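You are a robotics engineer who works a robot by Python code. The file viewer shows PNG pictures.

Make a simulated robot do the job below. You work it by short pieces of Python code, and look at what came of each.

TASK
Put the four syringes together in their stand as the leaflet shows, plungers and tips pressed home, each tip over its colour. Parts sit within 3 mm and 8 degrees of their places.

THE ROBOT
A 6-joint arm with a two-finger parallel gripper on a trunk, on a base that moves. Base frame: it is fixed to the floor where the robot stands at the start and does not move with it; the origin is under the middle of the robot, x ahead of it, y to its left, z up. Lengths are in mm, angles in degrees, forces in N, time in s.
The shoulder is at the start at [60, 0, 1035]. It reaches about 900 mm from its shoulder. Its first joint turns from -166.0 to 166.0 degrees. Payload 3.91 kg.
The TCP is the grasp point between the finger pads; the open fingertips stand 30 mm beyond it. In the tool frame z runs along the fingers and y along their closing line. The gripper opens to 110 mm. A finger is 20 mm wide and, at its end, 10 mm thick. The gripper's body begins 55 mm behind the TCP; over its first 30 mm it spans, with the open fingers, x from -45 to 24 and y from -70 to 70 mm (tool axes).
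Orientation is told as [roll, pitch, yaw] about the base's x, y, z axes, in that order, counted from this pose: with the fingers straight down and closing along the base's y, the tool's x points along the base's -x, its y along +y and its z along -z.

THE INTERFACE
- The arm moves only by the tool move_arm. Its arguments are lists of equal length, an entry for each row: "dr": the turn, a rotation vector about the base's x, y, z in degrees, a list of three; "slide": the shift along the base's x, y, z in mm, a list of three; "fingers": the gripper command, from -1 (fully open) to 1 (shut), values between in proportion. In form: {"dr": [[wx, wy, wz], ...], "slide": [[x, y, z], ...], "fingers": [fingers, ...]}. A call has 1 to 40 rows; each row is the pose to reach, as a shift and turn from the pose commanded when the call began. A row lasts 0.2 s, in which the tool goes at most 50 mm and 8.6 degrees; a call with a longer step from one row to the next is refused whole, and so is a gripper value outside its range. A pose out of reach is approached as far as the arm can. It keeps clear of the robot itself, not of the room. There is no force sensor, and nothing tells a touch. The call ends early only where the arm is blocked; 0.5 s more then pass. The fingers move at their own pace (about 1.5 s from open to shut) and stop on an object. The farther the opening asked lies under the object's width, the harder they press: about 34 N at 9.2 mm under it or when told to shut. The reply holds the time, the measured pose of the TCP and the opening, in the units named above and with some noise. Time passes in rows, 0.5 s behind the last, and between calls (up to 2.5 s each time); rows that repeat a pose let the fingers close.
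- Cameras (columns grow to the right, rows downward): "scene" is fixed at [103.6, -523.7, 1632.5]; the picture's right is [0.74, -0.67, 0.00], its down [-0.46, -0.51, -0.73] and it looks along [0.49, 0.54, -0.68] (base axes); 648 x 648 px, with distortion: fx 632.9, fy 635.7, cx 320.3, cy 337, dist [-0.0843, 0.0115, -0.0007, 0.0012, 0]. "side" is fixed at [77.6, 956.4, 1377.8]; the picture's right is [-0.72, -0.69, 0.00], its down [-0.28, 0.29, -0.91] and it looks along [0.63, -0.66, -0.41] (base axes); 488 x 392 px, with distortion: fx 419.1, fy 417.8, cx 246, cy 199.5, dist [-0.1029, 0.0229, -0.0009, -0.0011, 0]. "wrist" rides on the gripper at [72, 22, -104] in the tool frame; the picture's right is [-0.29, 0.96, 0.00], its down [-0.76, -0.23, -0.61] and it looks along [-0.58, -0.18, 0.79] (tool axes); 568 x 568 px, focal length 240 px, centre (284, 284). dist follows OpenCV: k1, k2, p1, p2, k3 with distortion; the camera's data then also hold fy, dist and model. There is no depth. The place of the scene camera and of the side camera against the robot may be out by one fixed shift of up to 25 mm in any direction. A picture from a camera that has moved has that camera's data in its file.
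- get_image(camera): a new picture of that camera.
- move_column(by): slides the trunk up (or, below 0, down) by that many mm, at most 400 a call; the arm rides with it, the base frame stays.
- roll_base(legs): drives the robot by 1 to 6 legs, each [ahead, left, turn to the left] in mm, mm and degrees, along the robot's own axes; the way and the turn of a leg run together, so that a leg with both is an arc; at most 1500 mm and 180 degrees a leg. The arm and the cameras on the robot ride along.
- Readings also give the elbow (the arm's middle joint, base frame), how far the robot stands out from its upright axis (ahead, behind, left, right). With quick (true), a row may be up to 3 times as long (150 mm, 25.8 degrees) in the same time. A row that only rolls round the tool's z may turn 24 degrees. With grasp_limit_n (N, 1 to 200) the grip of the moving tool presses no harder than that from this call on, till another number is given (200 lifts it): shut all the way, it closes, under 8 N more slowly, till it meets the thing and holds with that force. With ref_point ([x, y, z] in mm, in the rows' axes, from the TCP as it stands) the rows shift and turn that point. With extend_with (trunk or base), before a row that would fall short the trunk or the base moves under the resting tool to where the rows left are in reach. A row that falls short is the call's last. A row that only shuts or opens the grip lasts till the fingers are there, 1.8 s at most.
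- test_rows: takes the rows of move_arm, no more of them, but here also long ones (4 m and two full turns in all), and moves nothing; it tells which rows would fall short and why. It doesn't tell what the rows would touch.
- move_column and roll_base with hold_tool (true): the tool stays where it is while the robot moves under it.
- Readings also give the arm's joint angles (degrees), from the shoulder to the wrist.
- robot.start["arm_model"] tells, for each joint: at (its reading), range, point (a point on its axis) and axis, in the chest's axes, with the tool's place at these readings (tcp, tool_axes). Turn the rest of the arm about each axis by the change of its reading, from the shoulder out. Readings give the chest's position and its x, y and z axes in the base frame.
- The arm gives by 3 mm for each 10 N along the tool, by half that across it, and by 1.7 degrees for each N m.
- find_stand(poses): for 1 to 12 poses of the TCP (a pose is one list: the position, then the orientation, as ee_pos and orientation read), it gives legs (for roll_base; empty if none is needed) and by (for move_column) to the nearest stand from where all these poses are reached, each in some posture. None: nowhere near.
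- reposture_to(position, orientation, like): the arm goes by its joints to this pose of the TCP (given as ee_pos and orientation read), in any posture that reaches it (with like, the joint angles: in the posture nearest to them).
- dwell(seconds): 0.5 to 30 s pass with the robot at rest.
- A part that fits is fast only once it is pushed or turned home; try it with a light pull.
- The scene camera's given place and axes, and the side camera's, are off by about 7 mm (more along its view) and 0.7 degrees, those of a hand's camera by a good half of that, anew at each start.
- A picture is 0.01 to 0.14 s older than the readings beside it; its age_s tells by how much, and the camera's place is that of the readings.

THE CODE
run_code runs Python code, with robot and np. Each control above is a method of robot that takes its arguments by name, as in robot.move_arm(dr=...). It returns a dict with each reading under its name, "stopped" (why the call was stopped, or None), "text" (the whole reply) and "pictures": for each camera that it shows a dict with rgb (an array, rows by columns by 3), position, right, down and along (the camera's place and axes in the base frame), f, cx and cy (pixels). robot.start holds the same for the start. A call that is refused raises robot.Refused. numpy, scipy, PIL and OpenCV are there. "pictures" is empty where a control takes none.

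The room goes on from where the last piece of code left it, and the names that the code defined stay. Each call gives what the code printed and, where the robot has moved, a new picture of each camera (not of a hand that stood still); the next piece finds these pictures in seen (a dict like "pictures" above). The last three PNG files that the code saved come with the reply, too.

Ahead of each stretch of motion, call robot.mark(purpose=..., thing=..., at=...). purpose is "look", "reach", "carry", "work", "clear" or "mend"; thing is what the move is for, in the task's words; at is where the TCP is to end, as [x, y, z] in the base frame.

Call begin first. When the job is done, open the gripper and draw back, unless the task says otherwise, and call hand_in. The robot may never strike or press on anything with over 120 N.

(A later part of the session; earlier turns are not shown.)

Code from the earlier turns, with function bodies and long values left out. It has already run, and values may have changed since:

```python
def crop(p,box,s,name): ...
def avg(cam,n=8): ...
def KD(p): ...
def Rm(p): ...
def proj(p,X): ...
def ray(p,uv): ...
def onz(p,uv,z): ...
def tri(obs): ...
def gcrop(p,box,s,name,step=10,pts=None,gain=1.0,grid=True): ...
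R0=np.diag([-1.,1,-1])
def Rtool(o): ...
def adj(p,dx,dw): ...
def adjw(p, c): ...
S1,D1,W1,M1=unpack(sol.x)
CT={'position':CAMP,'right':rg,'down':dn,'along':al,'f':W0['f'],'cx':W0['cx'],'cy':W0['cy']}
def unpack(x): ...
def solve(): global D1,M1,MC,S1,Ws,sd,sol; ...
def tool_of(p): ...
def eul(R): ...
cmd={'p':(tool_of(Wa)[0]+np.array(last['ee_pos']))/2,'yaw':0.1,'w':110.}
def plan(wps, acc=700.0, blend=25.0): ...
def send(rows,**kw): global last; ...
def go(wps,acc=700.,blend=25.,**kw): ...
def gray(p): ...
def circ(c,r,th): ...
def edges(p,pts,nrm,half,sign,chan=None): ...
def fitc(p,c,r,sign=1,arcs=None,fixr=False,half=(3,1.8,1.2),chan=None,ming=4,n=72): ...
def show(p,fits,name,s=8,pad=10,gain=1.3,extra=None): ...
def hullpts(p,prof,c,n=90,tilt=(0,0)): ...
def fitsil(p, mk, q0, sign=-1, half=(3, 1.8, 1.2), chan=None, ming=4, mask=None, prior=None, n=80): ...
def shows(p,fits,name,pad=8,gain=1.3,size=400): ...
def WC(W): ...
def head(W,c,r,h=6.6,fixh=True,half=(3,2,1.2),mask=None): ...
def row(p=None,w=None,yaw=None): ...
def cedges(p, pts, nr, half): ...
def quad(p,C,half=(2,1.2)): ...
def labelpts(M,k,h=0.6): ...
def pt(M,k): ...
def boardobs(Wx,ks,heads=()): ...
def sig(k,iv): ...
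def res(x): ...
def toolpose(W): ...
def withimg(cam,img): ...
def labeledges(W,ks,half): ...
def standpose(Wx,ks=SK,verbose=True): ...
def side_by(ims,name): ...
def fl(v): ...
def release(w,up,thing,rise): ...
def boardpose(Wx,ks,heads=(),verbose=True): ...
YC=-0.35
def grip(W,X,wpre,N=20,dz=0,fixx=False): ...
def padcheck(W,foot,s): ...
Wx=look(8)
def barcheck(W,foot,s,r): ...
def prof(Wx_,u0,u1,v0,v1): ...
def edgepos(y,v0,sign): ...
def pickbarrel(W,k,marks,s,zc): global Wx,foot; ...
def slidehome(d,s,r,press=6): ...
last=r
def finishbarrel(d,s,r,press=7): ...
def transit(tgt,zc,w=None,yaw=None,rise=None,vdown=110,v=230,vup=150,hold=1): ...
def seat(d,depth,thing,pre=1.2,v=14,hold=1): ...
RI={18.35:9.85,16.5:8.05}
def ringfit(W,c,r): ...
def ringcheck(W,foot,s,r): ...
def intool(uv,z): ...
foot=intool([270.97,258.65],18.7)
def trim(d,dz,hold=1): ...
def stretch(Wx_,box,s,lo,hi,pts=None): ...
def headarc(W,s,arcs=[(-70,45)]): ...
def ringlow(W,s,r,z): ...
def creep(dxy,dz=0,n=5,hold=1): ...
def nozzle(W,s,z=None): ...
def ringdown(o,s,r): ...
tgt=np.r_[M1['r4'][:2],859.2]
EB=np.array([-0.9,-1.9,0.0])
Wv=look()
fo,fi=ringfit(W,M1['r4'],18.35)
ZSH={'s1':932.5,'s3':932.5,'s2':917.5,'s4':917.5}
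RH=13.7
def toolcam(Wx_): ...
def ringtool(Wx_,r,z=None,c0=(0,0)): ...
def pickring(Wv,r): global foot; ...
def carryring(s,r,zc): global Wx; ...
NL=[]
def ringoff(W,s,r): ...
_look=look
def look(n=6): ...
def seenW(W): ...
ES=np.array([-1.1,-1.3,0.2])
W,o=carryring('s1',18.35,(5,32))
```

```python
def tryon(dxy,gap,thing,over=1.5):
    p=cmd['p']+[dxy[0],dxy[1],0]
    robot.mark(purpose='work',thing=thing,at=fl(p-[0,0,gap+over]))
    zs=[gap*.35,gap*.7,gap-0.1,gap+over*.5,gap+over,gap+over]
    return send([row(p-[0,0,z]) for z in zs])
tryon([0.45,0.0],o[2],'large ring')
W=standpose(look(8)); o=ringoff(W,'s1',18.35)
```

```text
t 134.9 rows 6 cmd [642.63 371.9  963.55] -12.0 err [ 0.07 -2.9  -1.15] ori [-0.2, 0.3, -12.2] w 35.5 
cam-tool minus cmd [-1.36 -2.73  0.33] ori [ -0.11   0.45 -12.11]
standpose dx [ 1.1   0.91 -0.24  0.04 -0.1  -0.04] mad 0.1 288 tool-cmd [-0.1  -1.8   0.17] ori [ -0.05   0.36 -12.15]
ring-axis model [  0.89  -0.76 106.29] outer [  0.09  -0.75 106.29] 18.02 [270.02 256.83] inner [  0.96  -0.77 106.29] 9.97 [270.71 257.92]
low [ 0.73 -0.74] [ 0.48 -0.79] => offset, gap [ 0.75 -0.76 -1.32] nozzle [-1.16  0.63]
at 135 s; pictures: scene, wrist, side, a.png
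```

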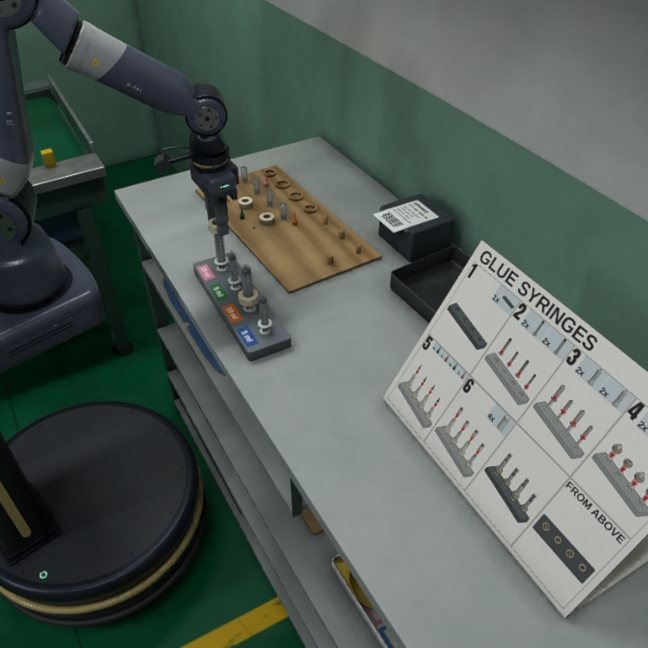

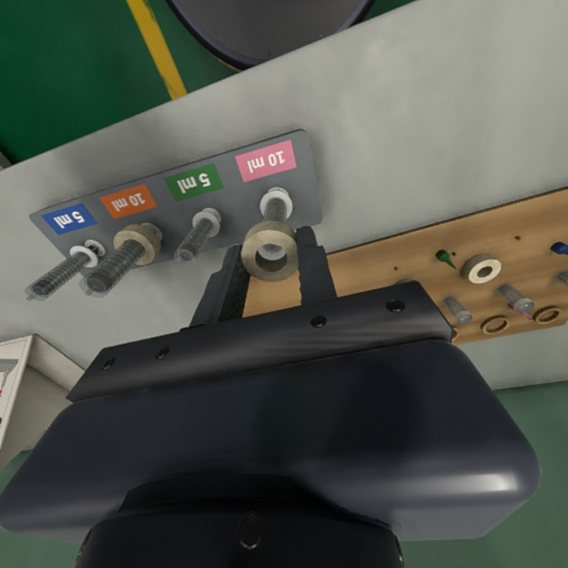

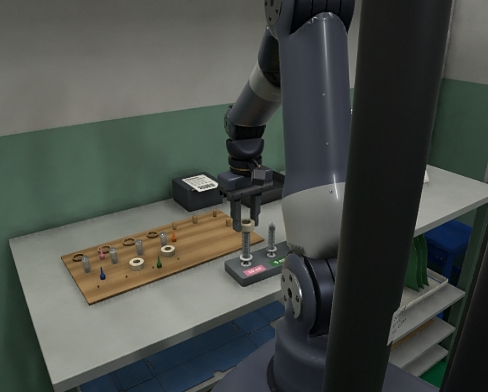

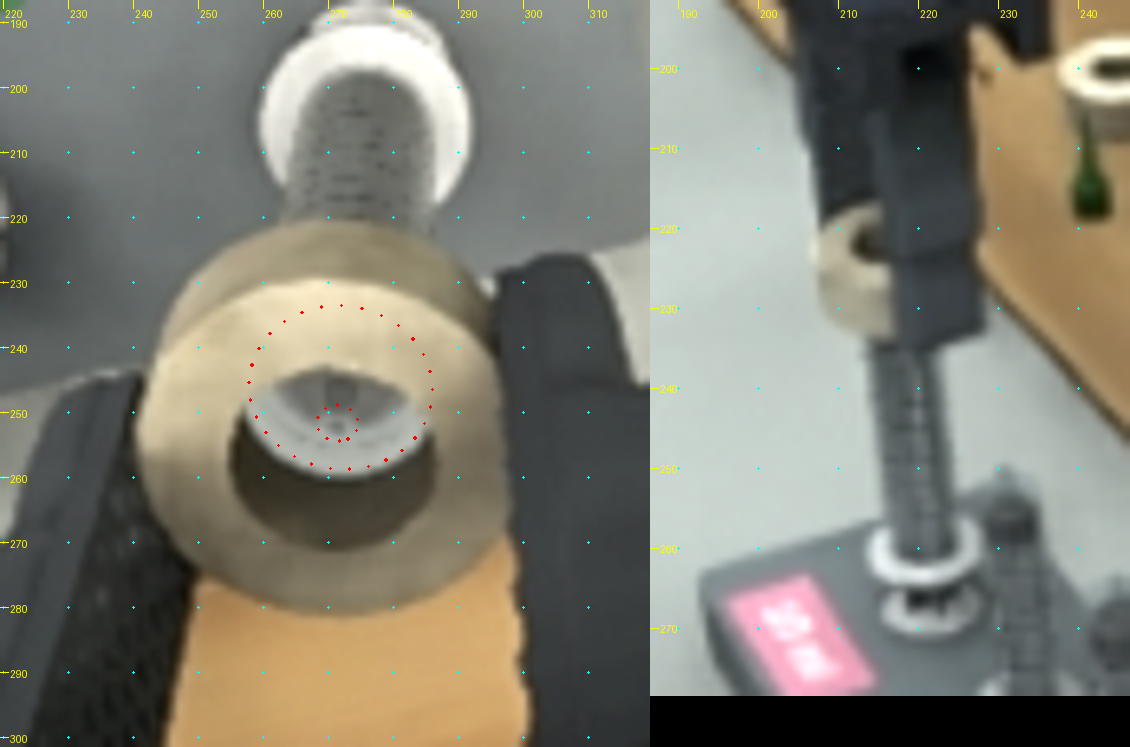

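```python
def ringdown(o,s,r):
    thing='large ring' if r>17 else 'small ring'
    L=ZSH[s]+o[2]-856.5; p=cmd['p']-[o[0],o[1],0]
    robot.mark(purpose='work',thing=thing,at=fl(p-[0,0,L]))
    rows=plan([(p-[0,0,6],None,None,30),(p-[0,0,L-4],None,None,70),(p-[0,0,L+1.5],None,None,20)],700,3); send(np.r_[rows,rows[-1:]])
    W=standpose(look(6)); d,d2=ringcheck(W,foot,s,r); zb=M1[s][2]+d[2]-RH; print('ring bottom z',zb); return W,zb
W,zb=ringdown([0.55,-0.5,o[2]],'s1',18.35)
assert abs(zb-856.5)<0.8
release(47,1.2,'large ring',95)
tgt=np.r_[M1['r2'][:2],859.0]; EB=np.array([-1.1,-1.7,0.0])
robot.mark(purpose='reach',thing='small ring',at=fl(tgt))
transit(tgt-EB,(990,925),w=46,hold=0)
Wv=look(); print(ringtool(Wv,16.5))
```

```text
t 136.6 rows 8 cmd [642.08 372.4  887.37] -12.0 err [-1.28 -1.1   1.93] ori [0.0, 0.1, -12.1] w 35.5 
cam-tool minus cmd [-0.47 -2.01  1.79] ori [ -0.18   0.33 -12.02]
standpose dx [-0.24  0.52  0.03  0.08  0.02 -0.1 ] mad 0.1 250 tool-cmd [-0.81 -1.44  1.74] ori [ -0.1    0.36 -12.12]
ring-axis model [-0.37  0.08 31.68] outer [-0.56  0.09 31.68] 18.43 [270.55 257.59] inner [ 0.05 -0.12 31.68] 10.27 [270.77 258.48]
ring bottom z 856.5732640682486
t 137.5 rows 2 cmd [642.08 372.4  888.57] -12.0 err [-0.18 -1.   -0.07] ori [0.0, 0.1, -12.1] w 47.4 
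t 140.4 rows 12 cmd [823.55 456.95 859.  ] -12.0 err [ 0.15 -2.65  0.4 ] ori [-0.1, 0.2, -12.1] w 47.4 
cam-tool minus cmd [-0.31 -2.28 -0.85] ori [ -0.1    0.31 -12.07]
(array([ 1.53,  0.77, 18.69]), array([ 1.34,  0.73, 18.69]), np.float64(16.593141248774433), np.float64(8.040662451807083))
at 140 s; pictures: scene, wrist, side, a.png
```

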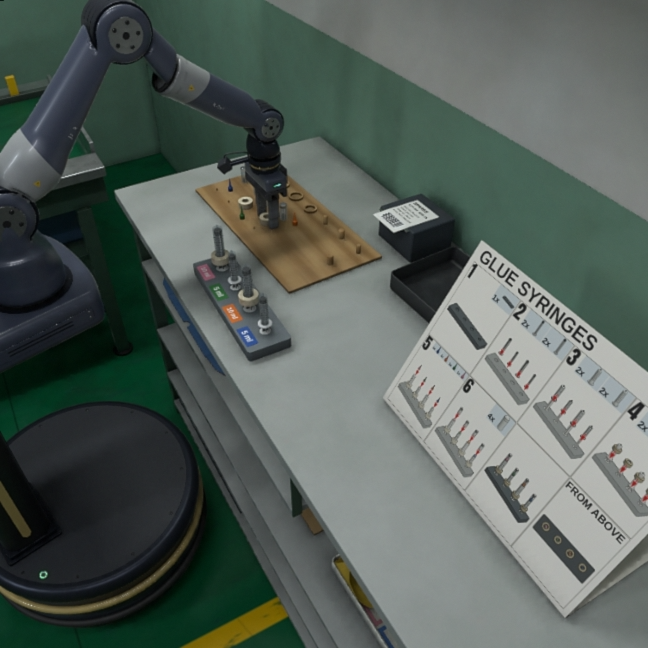

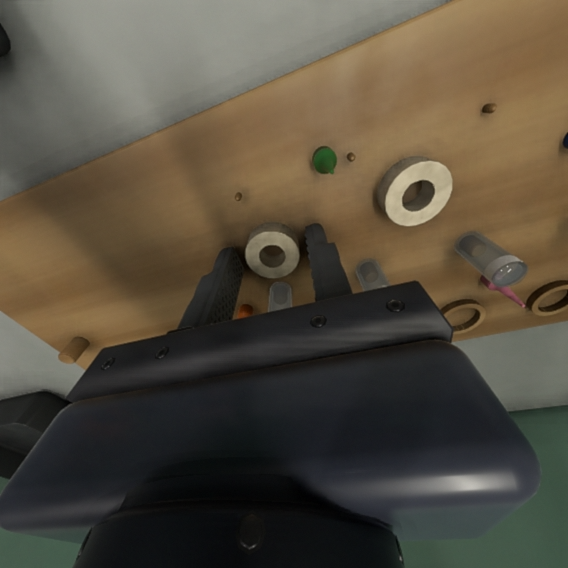

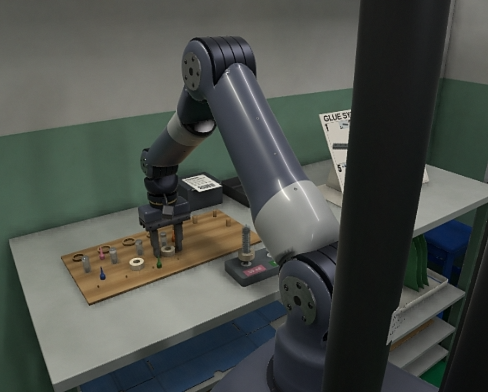

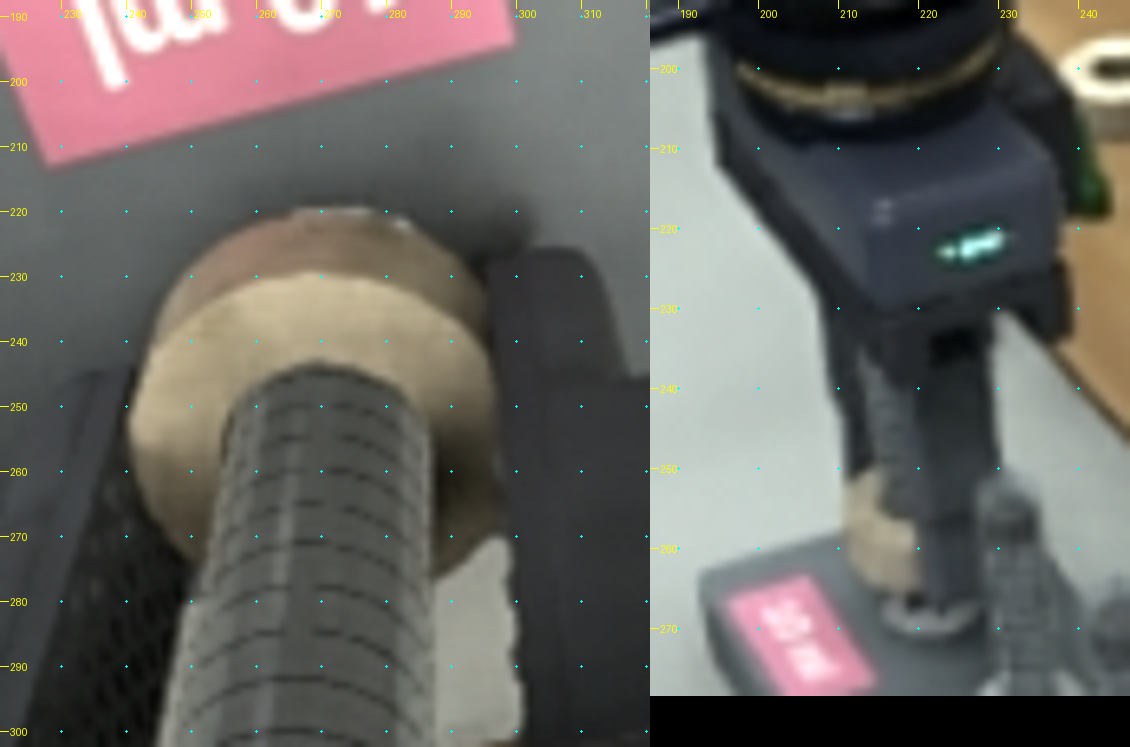

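```python
Wr2=Wv
pickring(Wv,16.5)
ES=np.array([-1.1,-1.5,0.0])
W,o=carryring('s4',16.5,(22,40))
```

```text
ring in tool [ 1.53  0.77 18.69] [ 1.34  0.73 18.69] 16.593141248774433 8.040662451807083
t 141.6 rows 3 cmd [822.29 458.37 859.01] -12.0 err [ 0.31 -1.57  0.19] ori [0.3, 0.1, -12.1] w 32.9 
cam-tool minus cmd [-0.93 -1.97  0.09] ori [  0.22   0.25 -12.08]
foot [ 0.23 -0.16 18.79] [-0.04 -0.21 18.79] 16.580164731788603 8.102390836202082
t 145.0 rows 16 cmd [590.93 168.47 953.19] -12.0 err [-0.43 -2.27 -0.49] ori [-0.1, 0.2, -12.0] w 32.9 
cam-tool minus cmd [-2.47 -3.37 -2.19] ori [  0.09   0.29 -12.06]
standpose dx [ 1.08  1.06  0.91  0.08 -0.12 -0.01] mad 0.1 263 tool-cmd [-1.16 -2.18 -1.21] ori [  0.19   0.18 -12.07]
ring-axis model [-0.24 -0.77 94.59] outer [-0.5  -0.74 94.59] 16.49 [270.92 257.84] inner [-0.16 -0.74 94.59] 8.15 [271.2  258.25]
low [-0.39 -0.66] [-0.53 -0.55] => offset, gap [-0.35 -0.69  1.99] nozzle [-1.05  0.87]
at 145 s; pictures: scene, wrist, side, a.png
```

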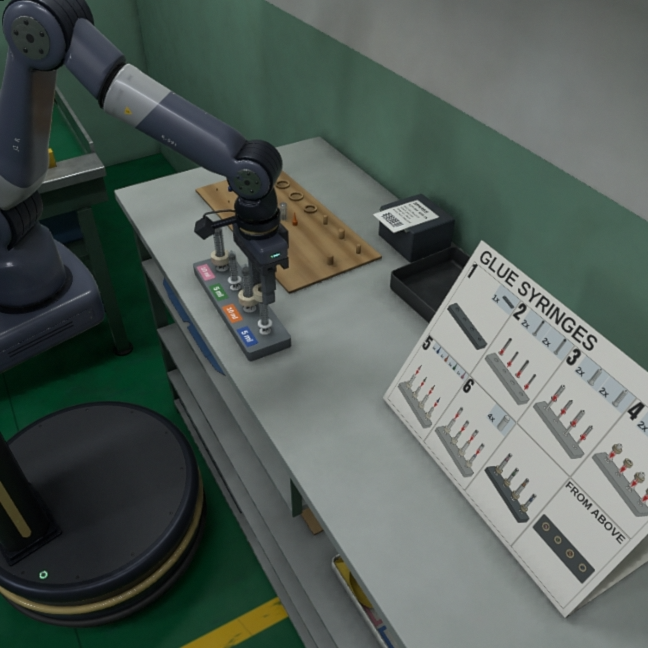

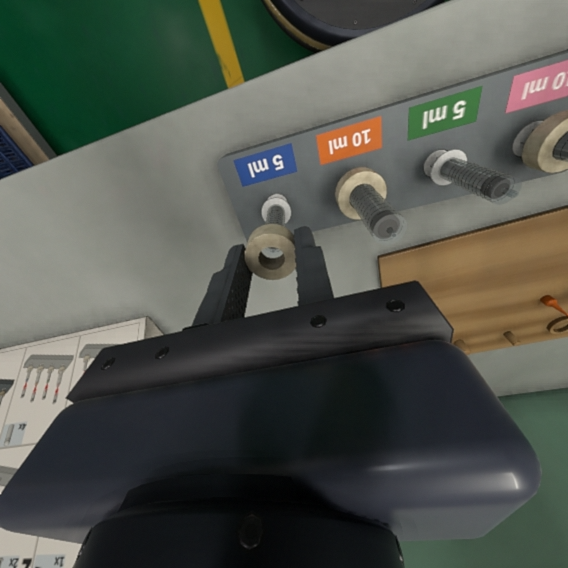

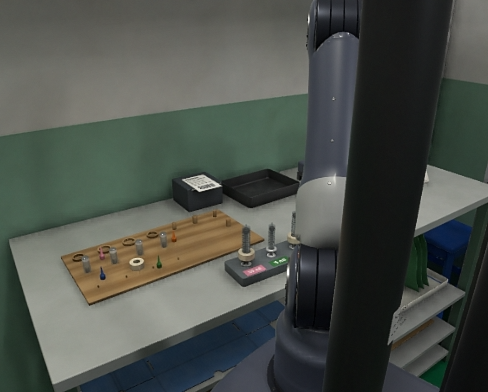

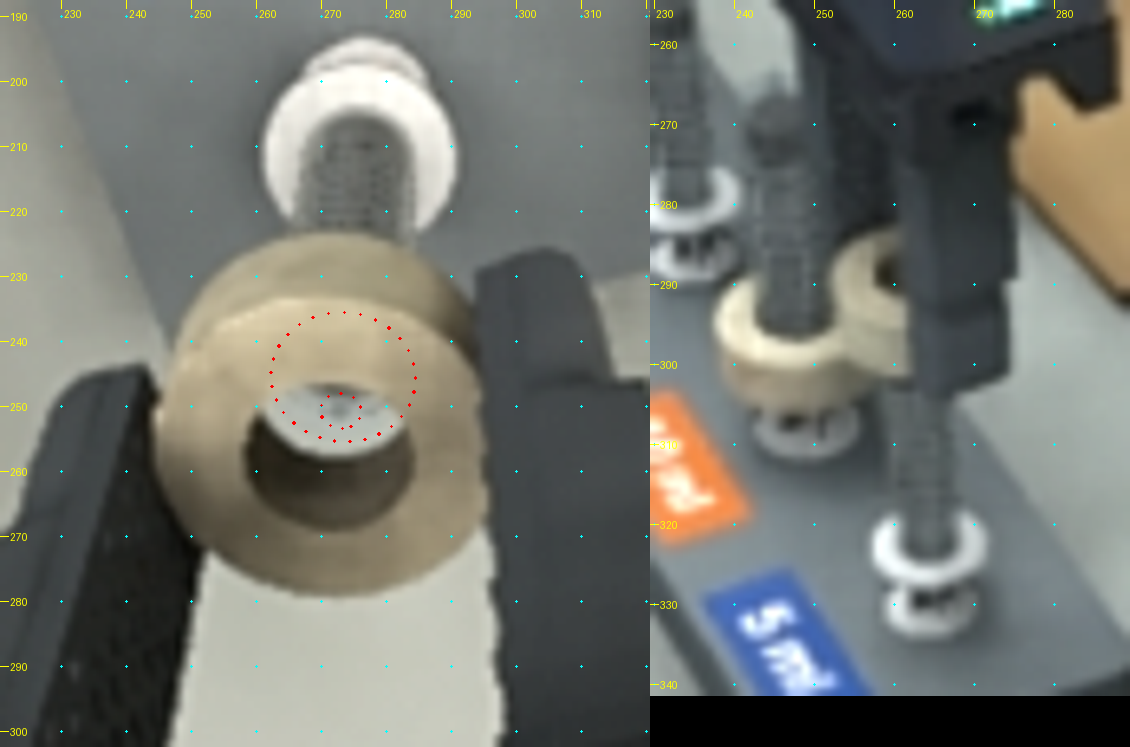

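```python
tryon([0.3,0.5],o[2],'small ring',over=1.8)
W=standpose(look(8)); o=ringoff(W,'s4',16.5)
```

```text
t 146.3 rows 6 cmd [591.23 168.97 949.4 ] -12.0 err [-0.13 -2.87  2.2 ] ori [-0.2, 0.1, -12.0] w 32.9 
cam-tool minus cmd [-0.5  -2.85  2.78] ori [  0.04   0.24 -12.05]
standpose dx [ 0.18  0.83 -0.99 -0.02  0.03 -0.04] mad 0.1 261 tool-cmd [-0.4  -2.1   1.76] ori [  0.01   0.27 -12.08]
ring-axis model [ 0.79 -0.24 93.77] outer [ 0.52 -0.2  93.77] 16.48 [270.94 257.8 ] inner [ 0.84 -0.21 93.77] 8.16 [271.19 258.2 ]
low [ 0.59 -0.19] [ 0.47 -0.02] => offset, gap [ 0.66 -0.18  1.17] nozzle [-0.88  1.16]
at 146 s; pictures: scene, wrist, side, a.png
```

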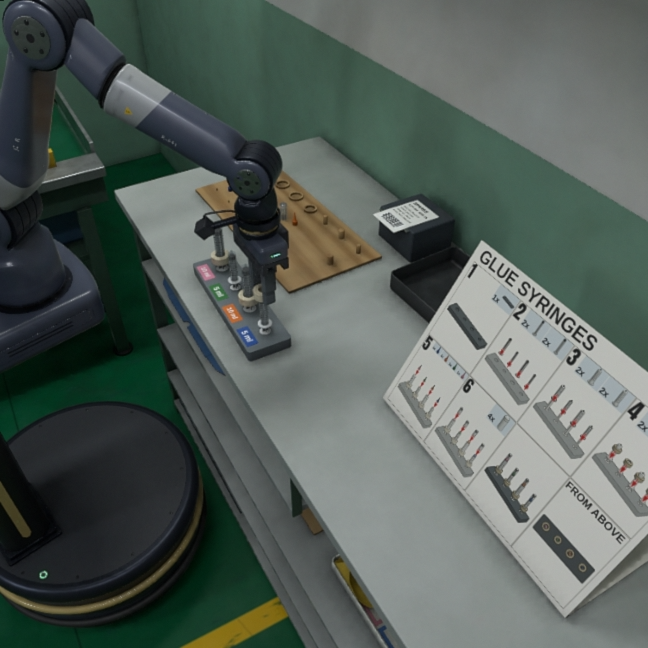

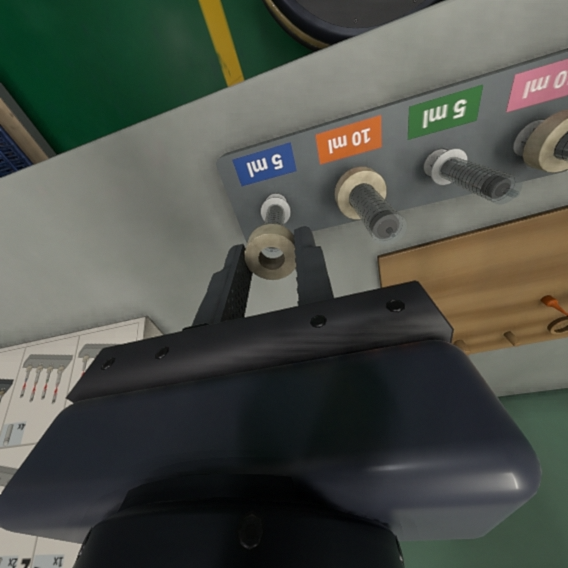

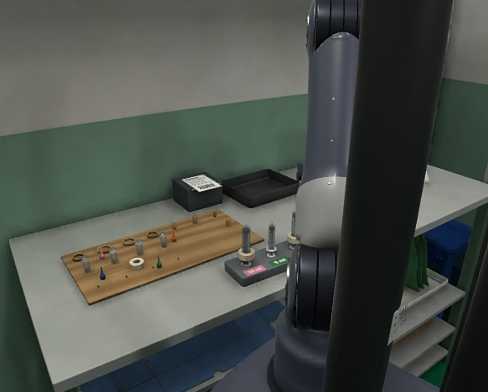

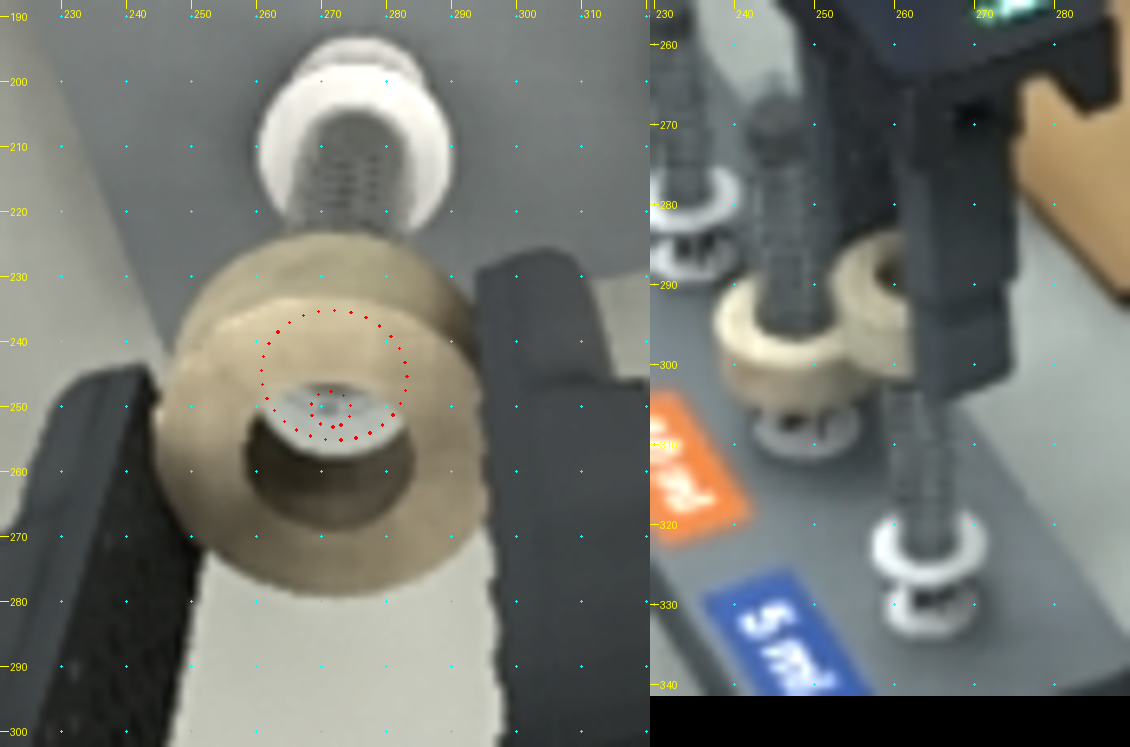

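```python
def sweep(D,up,down=2.2,n=4):
    p=cmd['p']+[0,0,up]; D=np.array([D[0],D[1],0])
    rows=[row(p)]+[row(p+D*(i+1)/n) for i in range(n)]+[row(p+D-[0,0,down*.4]),row(p+D-[0,0,down]),row(p+D-[0,0,down])]
    return send(rows)
sweep([-1.3,0.3],2.1)
W=standpose(look(8)); o=ringoff(W,'s4',16.5)
```

```text
t 148.2 rows 8 cmd [589.93 169.27 949.3 ] -12.0 err [ 0.17 -1.97  0.3 ] ori [-0.1, 0.2, -12.0] w 32.9 
cam-tool minus cmd [ 0.41 -1.85  1.19] ori [  0.13   0.36 -12.06]
standpose dx [-0.22 -0.02 -0.76 -0.05  0.05 -0.05] mad 0.1 261 tool-cmd [ 0.06 -2.03  0.41] ori [  0.07   0.4  -12.11]
ring-axis model [-0.1   0.16 92.32] outer [-0.36  0.18 92.32] 16.48 [270.9  257.81] inner [-0.01  0.17 92.32] 8.13 [271.18 258.24]
low [-0.29  0.11] [-0.41  0.33] => offset, gap [-0.23  0.19 -0.28] nozzle [-0.62  1.6 ]
at 148 s; pictures: scene, wrist, side, a.png
```

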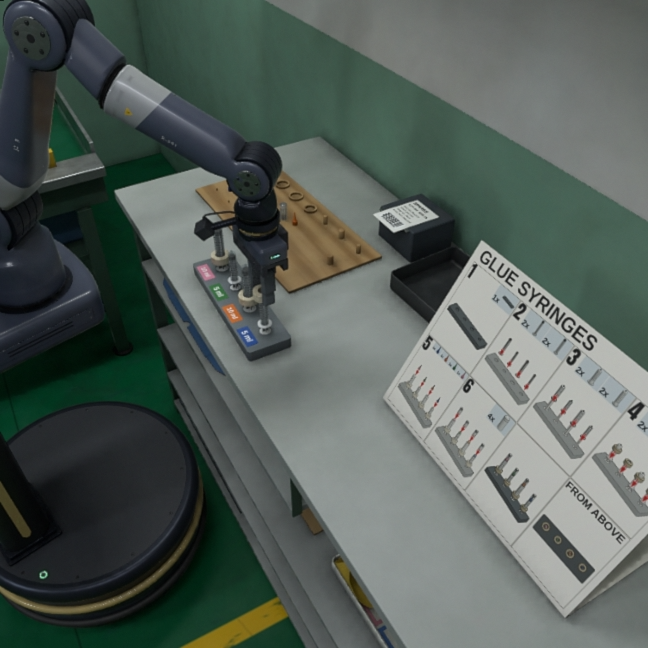

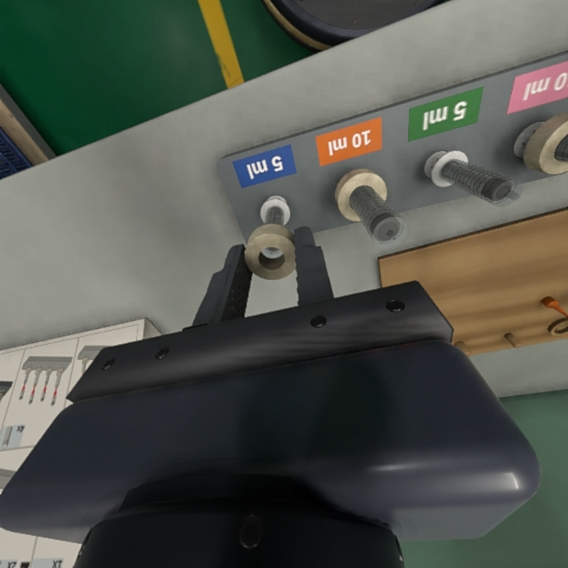

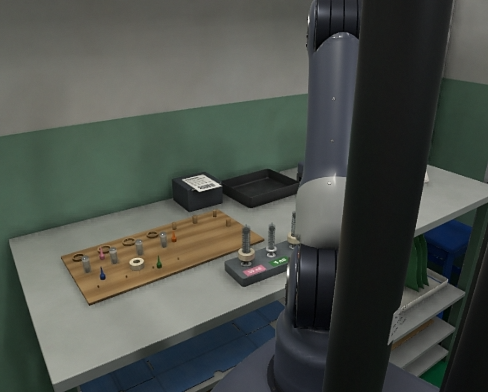

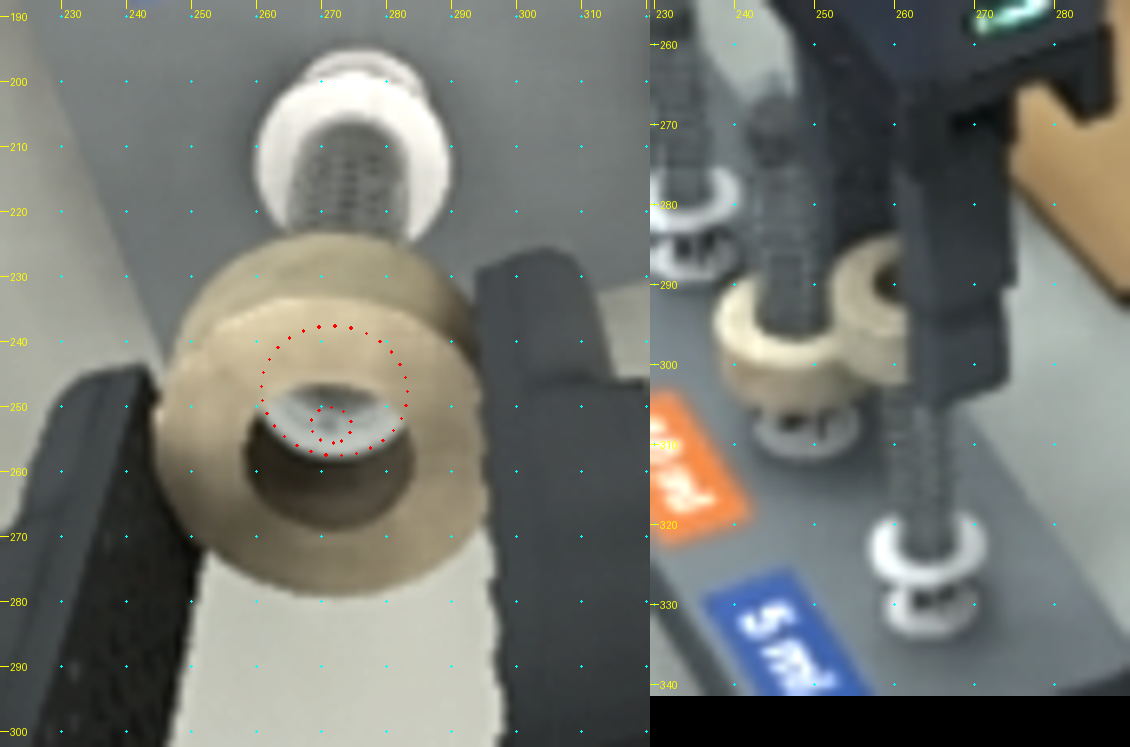

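```python
creep([0.1,-0.1],4,n=2)
W=standpose(look(8)); o=ringoff(W,'s4',16.5)
if o[2]<-2:
    W,zb=ringdown([o[0]*.7,o[1]*.7,o[2]],'s4',16.5)
```

```text
t 149.0 rows 3 cmd [590.03 169.17 945.3 ] -12.0 err [-0.53 -2.77  0.7 ] ori [0.0, 0.2, -12.0] w 32.9 
cam-tool minus cmd [-1.81 -3.09 -1.11] ori [  0.09   0.38 -12.03]
standpose dx [ 1.32  0.8   0.43  0.05 -0.14 -0.05] mad 0.1 257 tool-cmd [-0.27 -2.25 -0.57] ori [  0.17   0.26 -12.08]
ring-axis model [-0.27 -0.14 87.34] outer [-0.56 -0.12 87.34] 16.48 [270.9  257.79] inner [-0.19 -0.11 87.34] 8.14 [271.22 258.24]
low [ 1.93 -1.93] [-0.54 -0.01] => offset, gap [ 0.21 -0.56 -5.26] nozzle [ 0.31 -0.55]
t 150.5 rows 7 cmd [589.88 169.56 888.07] -12.0 err [-0.28 -2.56  2.53] ori [-0.2, 0.1, -12.0] w 32.9 
cam-tool minus cmd [-0.41 -2.54  1.95] ori [ -0.07   0.25 -12.05]
standpose dx [ 0.27  0.66  0.15  0.03 -0.   -0.02] mad 0.1 216 tool-cmd [-0.16 -1.86  2.07] ori [ -0.04   0.25 -12.07]
ring-axis model [-0.32  0.57 32.74] outer [-0.69  0.62 32.74] 16.45 [270.86 257.66] inner [-0.19  0.53 32.74] 8.19 [271.14 258.32]
ring bottom z 857.6424753779957
at 151 s; pictures: scene, wrist, side, a.png
```

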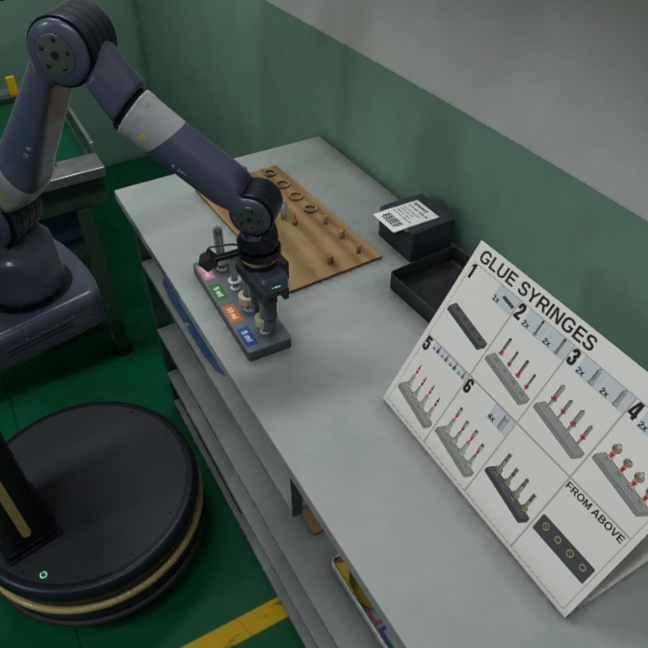

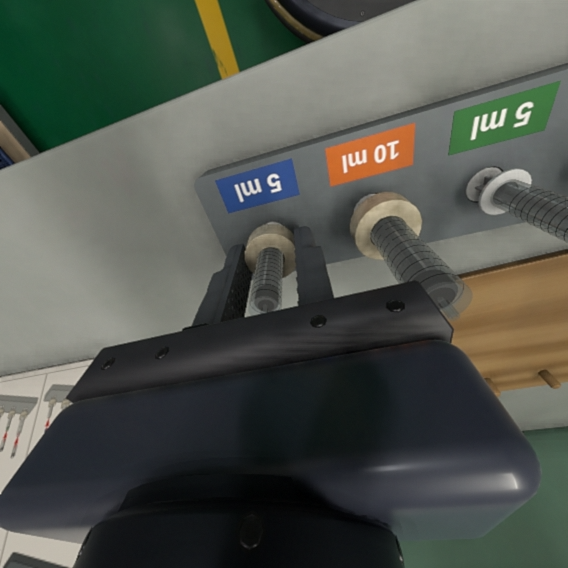

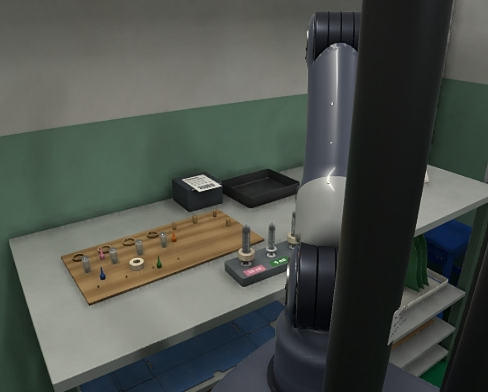

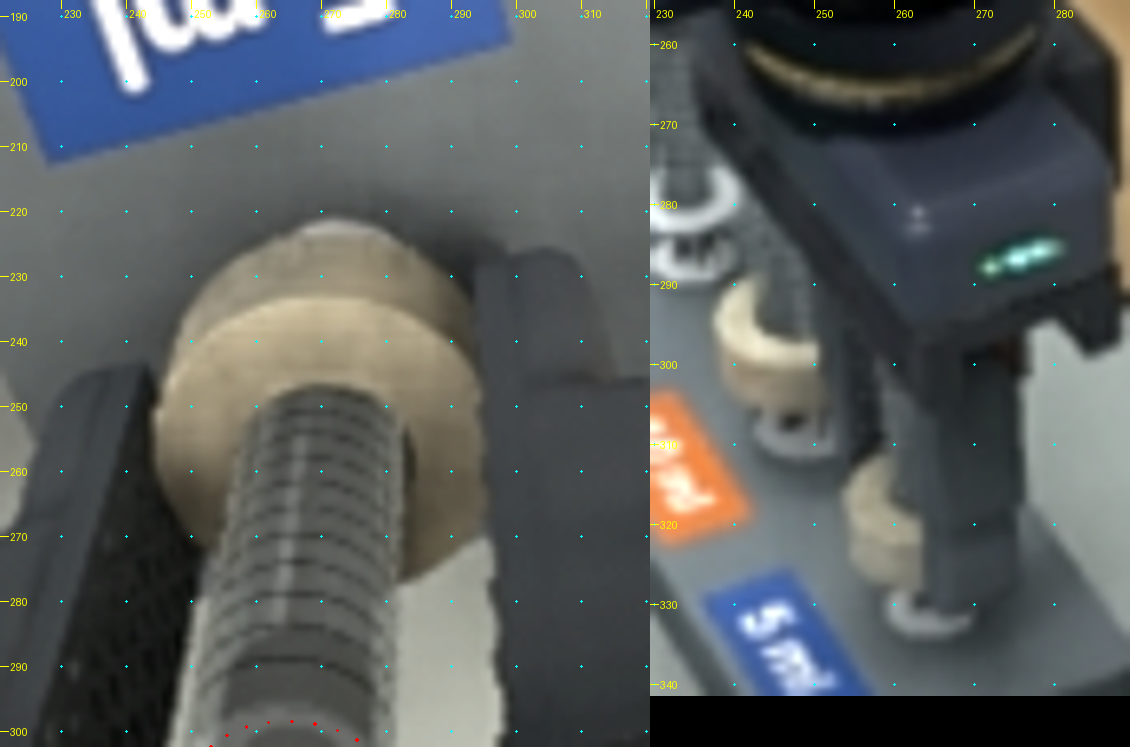

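```python
release(44,2.2,'small ring',95)
tgt=np.r_[M1['r1'][:2],859.0]; EB=np.array([-0.9,-1.9,0.0])
robot.mark(purpose='reach',thing='small ring',at=fl(tgt))
transit(tgt-EB,(997,965),w=45,hold=0)
Wv=look(); Wr1b=Wv; print(ringtool(Wv,16.5))
```

```text
t 151.2 rows 2 cmd [589.88 169.56 890.27] -12.0 err [-0.78 -1.76 -0.77] ori [-0.2, 0.2, -12.0] w 43.9 
t 155.4 rows 19 cmd [828.59 542.79 859.  ] -12.0 err [-1.19  0.01 -1.4 ] ori [-0.2, 0.2, -12.0] w 43.7 
cam-tool minus cmd [-1.52 -0.95 -0.79] ori [ -0.04   0.33 -12.  ]
(array([ 0.42, -0.49, 17.51]), array([ 0.19, -0.57, 17.51]), np.float64(16.58749940080894), np.float64(8.058945460509566))
at 155 s; pictures: scene, wrist, side
```

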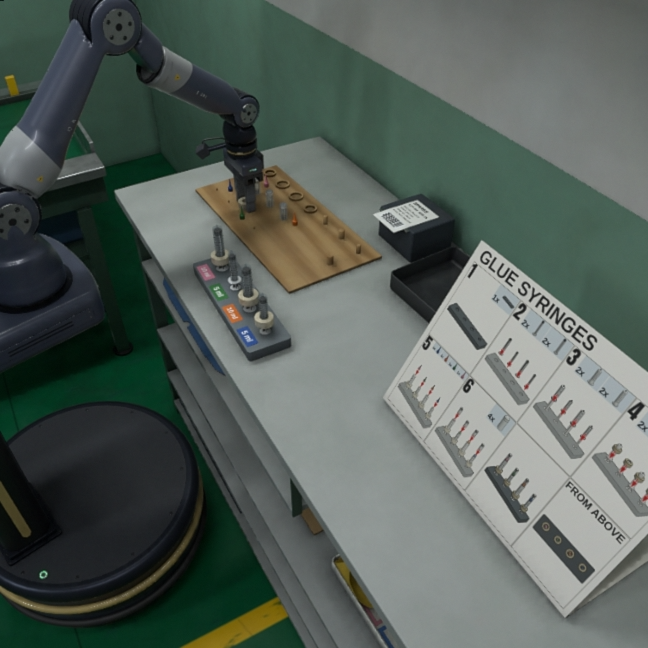

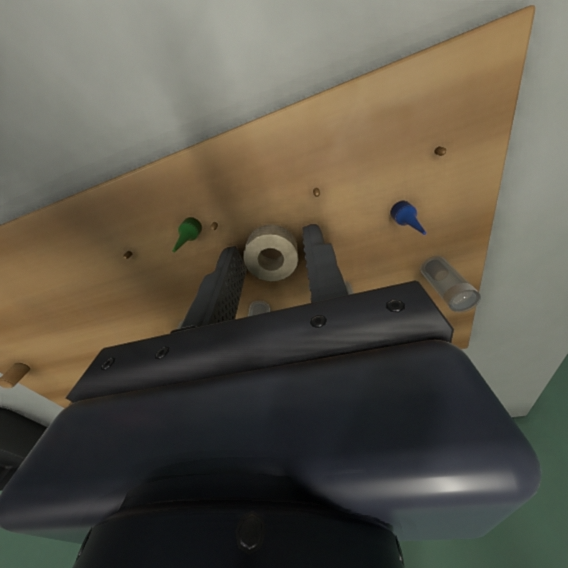

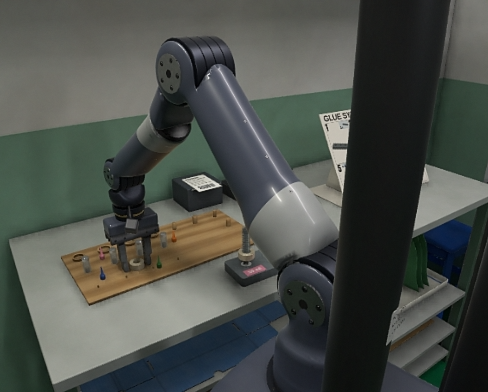

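```python
def ringtool(Wx_,r,z=None,c0=(0,0)):
    T=toolcam(Wx_); rt=18.41 if r>17 else 16.72; zz=19. if z is None else z; c=np.array([-c0[0],c0[1],-zz])
    for i in range(3):
        fo=fitc(T,c,r,1,chan=[0,0,1],half=(5,3,1.8,1.2) if i==0 else (1.5,1.2)); c=fo['c']
        if z is None: c=T['position']+(c-T['position'])*rt/fo['r']
    fi=fitc(T,c,RI[r],-1,chan=[0,0,1],half=(2,1.5,1.2))
    return R0@c,R0@fi['c'],fo['r'],fi['r']
pickring(Wv,16.5)
ES=np.array([-0.6,-1.9,0.2])
W,o=carryring('s2',16.5,(22,40))
```

```text
ring in tool [-0.14 -0.72 18.47] [-0.36 -0.81 18.47] 16.716663812672408 8.122799836355865
t 156.8 rows 3 cmd [828.65 542.4  859.  ] -12.0 err [-1.45 -0.9  -0.8 ] ori [-0.2, 0.4, -12.2] w 30.7 
cam-tool minus cmd [-2.06 -2.52 -0.65] ori [ -0.17   0.33 -12.05]
foot [-0.37 -0.29 18.57] [-0.58 -0.37 18.57] 16.726561300738354 8.155132006272018
t 160.1 rows 15 cmd [624.61 304.62 952.77] -12.0 err [-1.11 -1.82 -0.57] ori [-0.1, 0.3, -12.1] w 30.8 
cam-tool minus cmd [-0.81 -3.22  0.2 ] ori [ -0.05   0.35 -12.05]
standpose dx [ 0.41  0.96 -0.9   0.08 -0.02  0.05] mad 0.1 288 tool-cmd [-0.33 -2.04 -0.74] ori [  0.04   0.36 -12.  ]
ring-axis model [ 0.56 -0.52 94.87] outer [ 0.28 -0.41 94.87] 16.59 [271.1  258.74] inner [ 0.61 -0.53 94.87] 8.22 [271.21 259.23]
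low [ 0.42 -0.41] [ 0.03 -0.44] => offset, gap [ 0.39 -0.48  2.26] nozzle [-1.26  0.31]
at 160 s; pictures: scene, wrist, side, a.png
```

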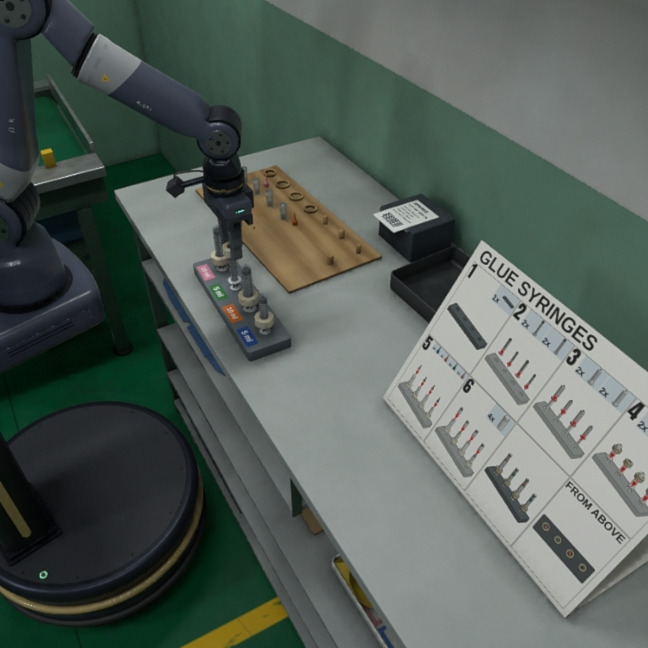

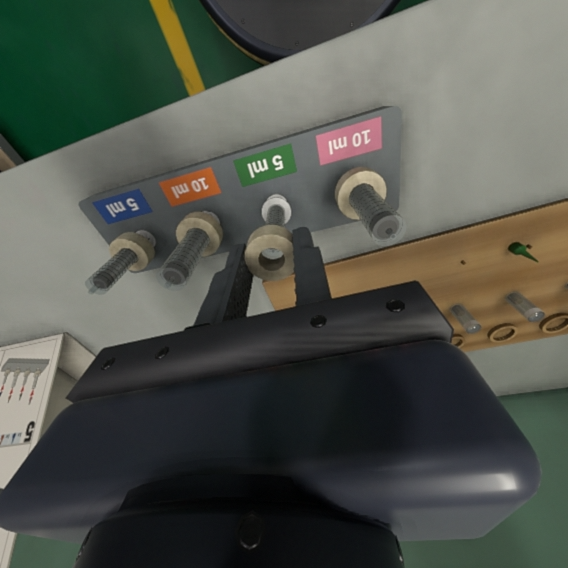

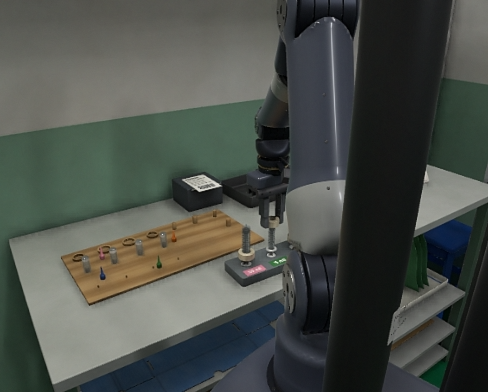

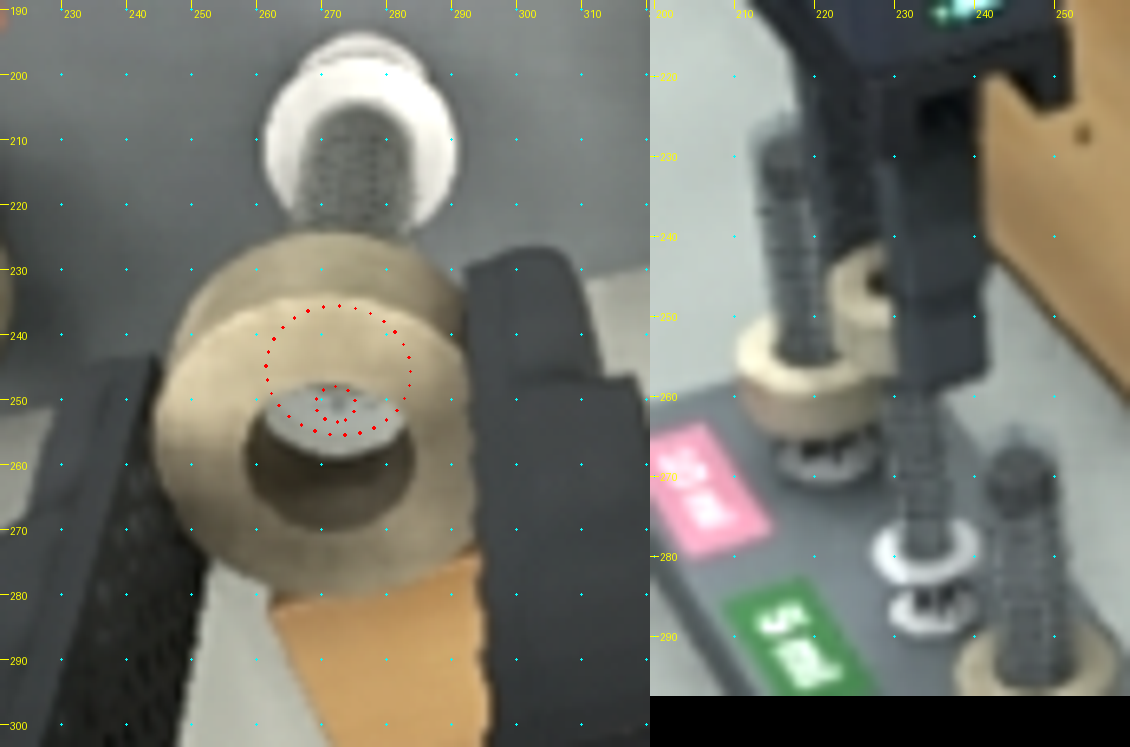

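```python
tryon([-0.35,0.55],o[2],'small ring',over=2.2)
W=standpose(look(8)); o=ringoff(W,'s2',16.5)
```

```text
t 161.4 rows 6 cmd [624.26 305.17 948.31] -12.0 err [-1.36 -1.17  1.89] ori [-0.2, 0.1, -12.0] w 30.8 
cam-tool minus cmd [-0.47 -0.89  1.41] ori [ -0.02   0.15 -11.87]
standpose dx [-0.19 -0.29  0.26 -0.01  0.02 -0.12] mad 0.1 288 tool-cmd [-0.79 -1.34  1.66] ori [ -0.03   0.16 -12.  ]
ring-axis model [-0.2   0.69 92.81] outer [-0.38  0.87 92.81] 16.77 [271.25 258.82] inner [-0.13  0.67 92.81] 8.21 [271.19 259.25]
low [-0.18  0.72] [-0.65  0.76] => offset, gap [-0.31  0.72  0.2 ] nozzle [-0.62  1.65]
at 161 s; pictures: scene, wrist, side, a.png
```

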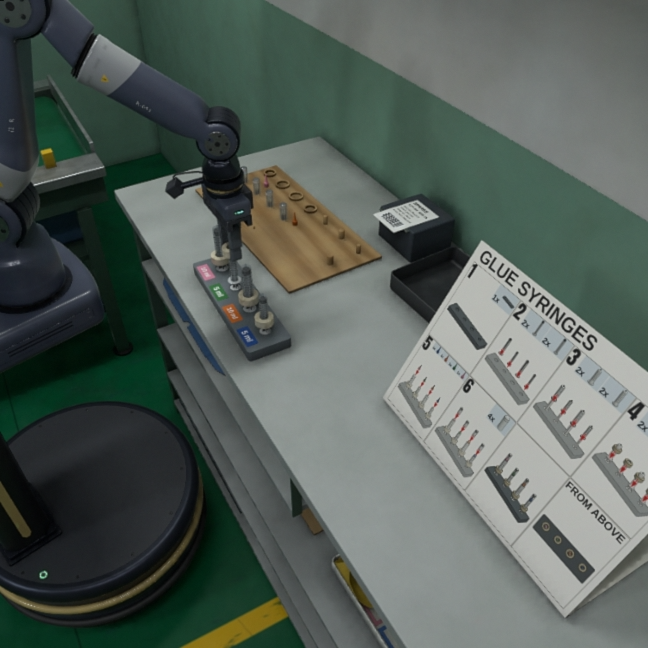

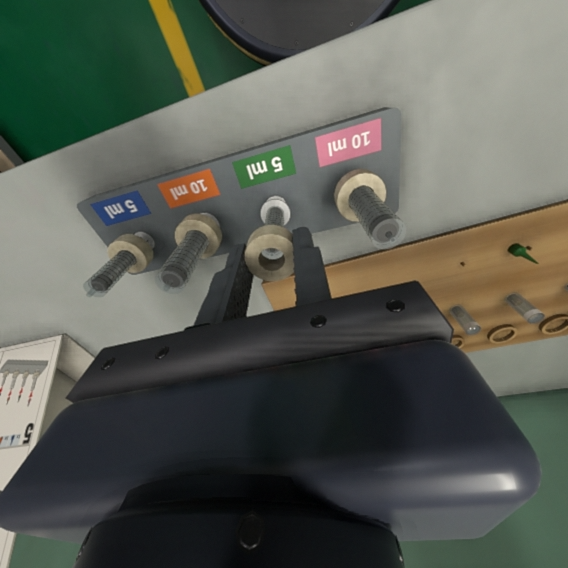

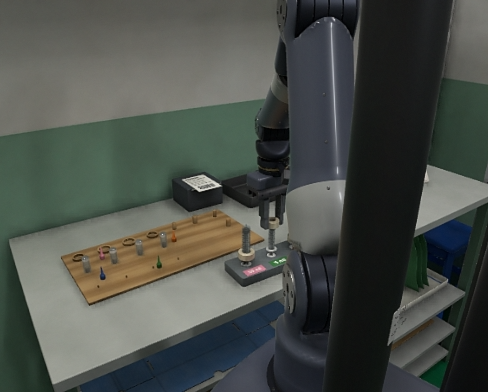

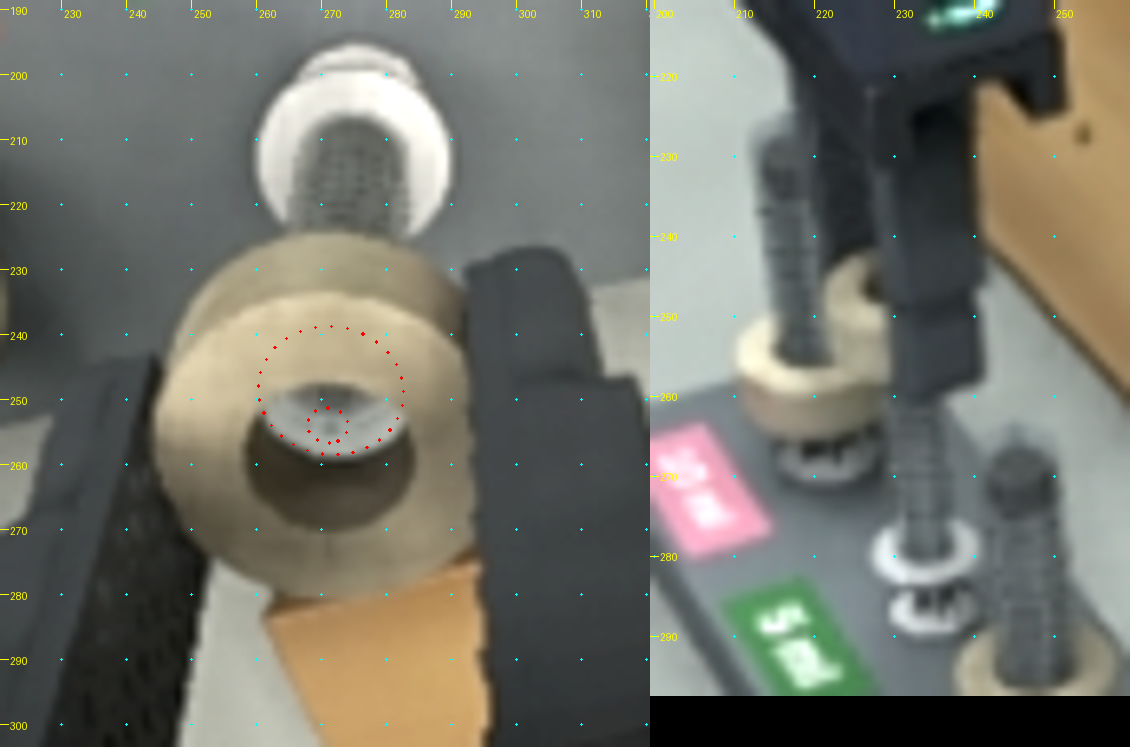

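```python
sweep([0.65,-0.9],1.5,down=3)
W=standpose(look(8)); o=ringoff(W,'s2',16.5)
if o[2]<-1.2:
    d,_=ringcheck(W,foot,'s2',16.5)
    W,zb=ringdown([d[0]*.7,d[1]*.7,o[2]],'s2',16.5)
```

```text
t 163.2 rows 8 cmd [624.91 304.27 946.81] -12.0 err [-0.41 -1.87  0.09] ori [-0.2, 0.2, -12.0] w 30.8 
cam-tool minus cmd [-0.4  -2.64  0.62] ori [ -0.05   0.31 -12.01]
standpose dx [ 0.    0.59 -0.38  0.05  0.02 -0.02] mad 0.1 288 tool-cmd [-0.43 -1.99  0.19] ori [ -0.01   0.33 -12.02]
ring-axis model [ 0.76 -0.84 89.84] outer [ 0.46 -0.67 89.84] 16.67 [271.15 258.71] inner [ 0.83 -0.86 89.84] 8.2 [271.19 259.28]
low [ 1.1  -1.24] [ 0.26 -0.79] => offset, gap [ 0.72 -0.93 -2.77] nozzle [-0.77  1.27]
ring-axis model [ 0.76 -0.84 89.84] outer [ 0.46 -0.67 89.84] 16.67 [271.15 258.71] inner [ 0.83 -0.86 89.84] 8.2 [271.19 259.28]
t 164.9 rows 7 cmd [624.37 304.86 887.08] -12.0 err [ 0.23 -2.26  1.82] ori [-0.3, 0.1, -12.0] w 30.4 
cam-tool minus cmd [-1.22 -2.86  1.3 ] ori [ -0.11   0.29 -11.94]
standpose dx [ 0.71  0.92  0.56 -0.01 -0.04  0.  ] mad 0.1 288 tool-cmd [-0.43 -1.95  1.91] ori [ -0.11   0.25 -11.94]
ring-axis model [ 0.25 -0.25 31.83] outer [-0.16 -0.17 31.83] 16.46 [270.95 258.61] inner [-0.1  -0.39 31.83] 7.87 [270.69 258.84]
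ring bottom z 856.7191610955015
at 165 s; pictures: scene, wrist, side, a.png
```

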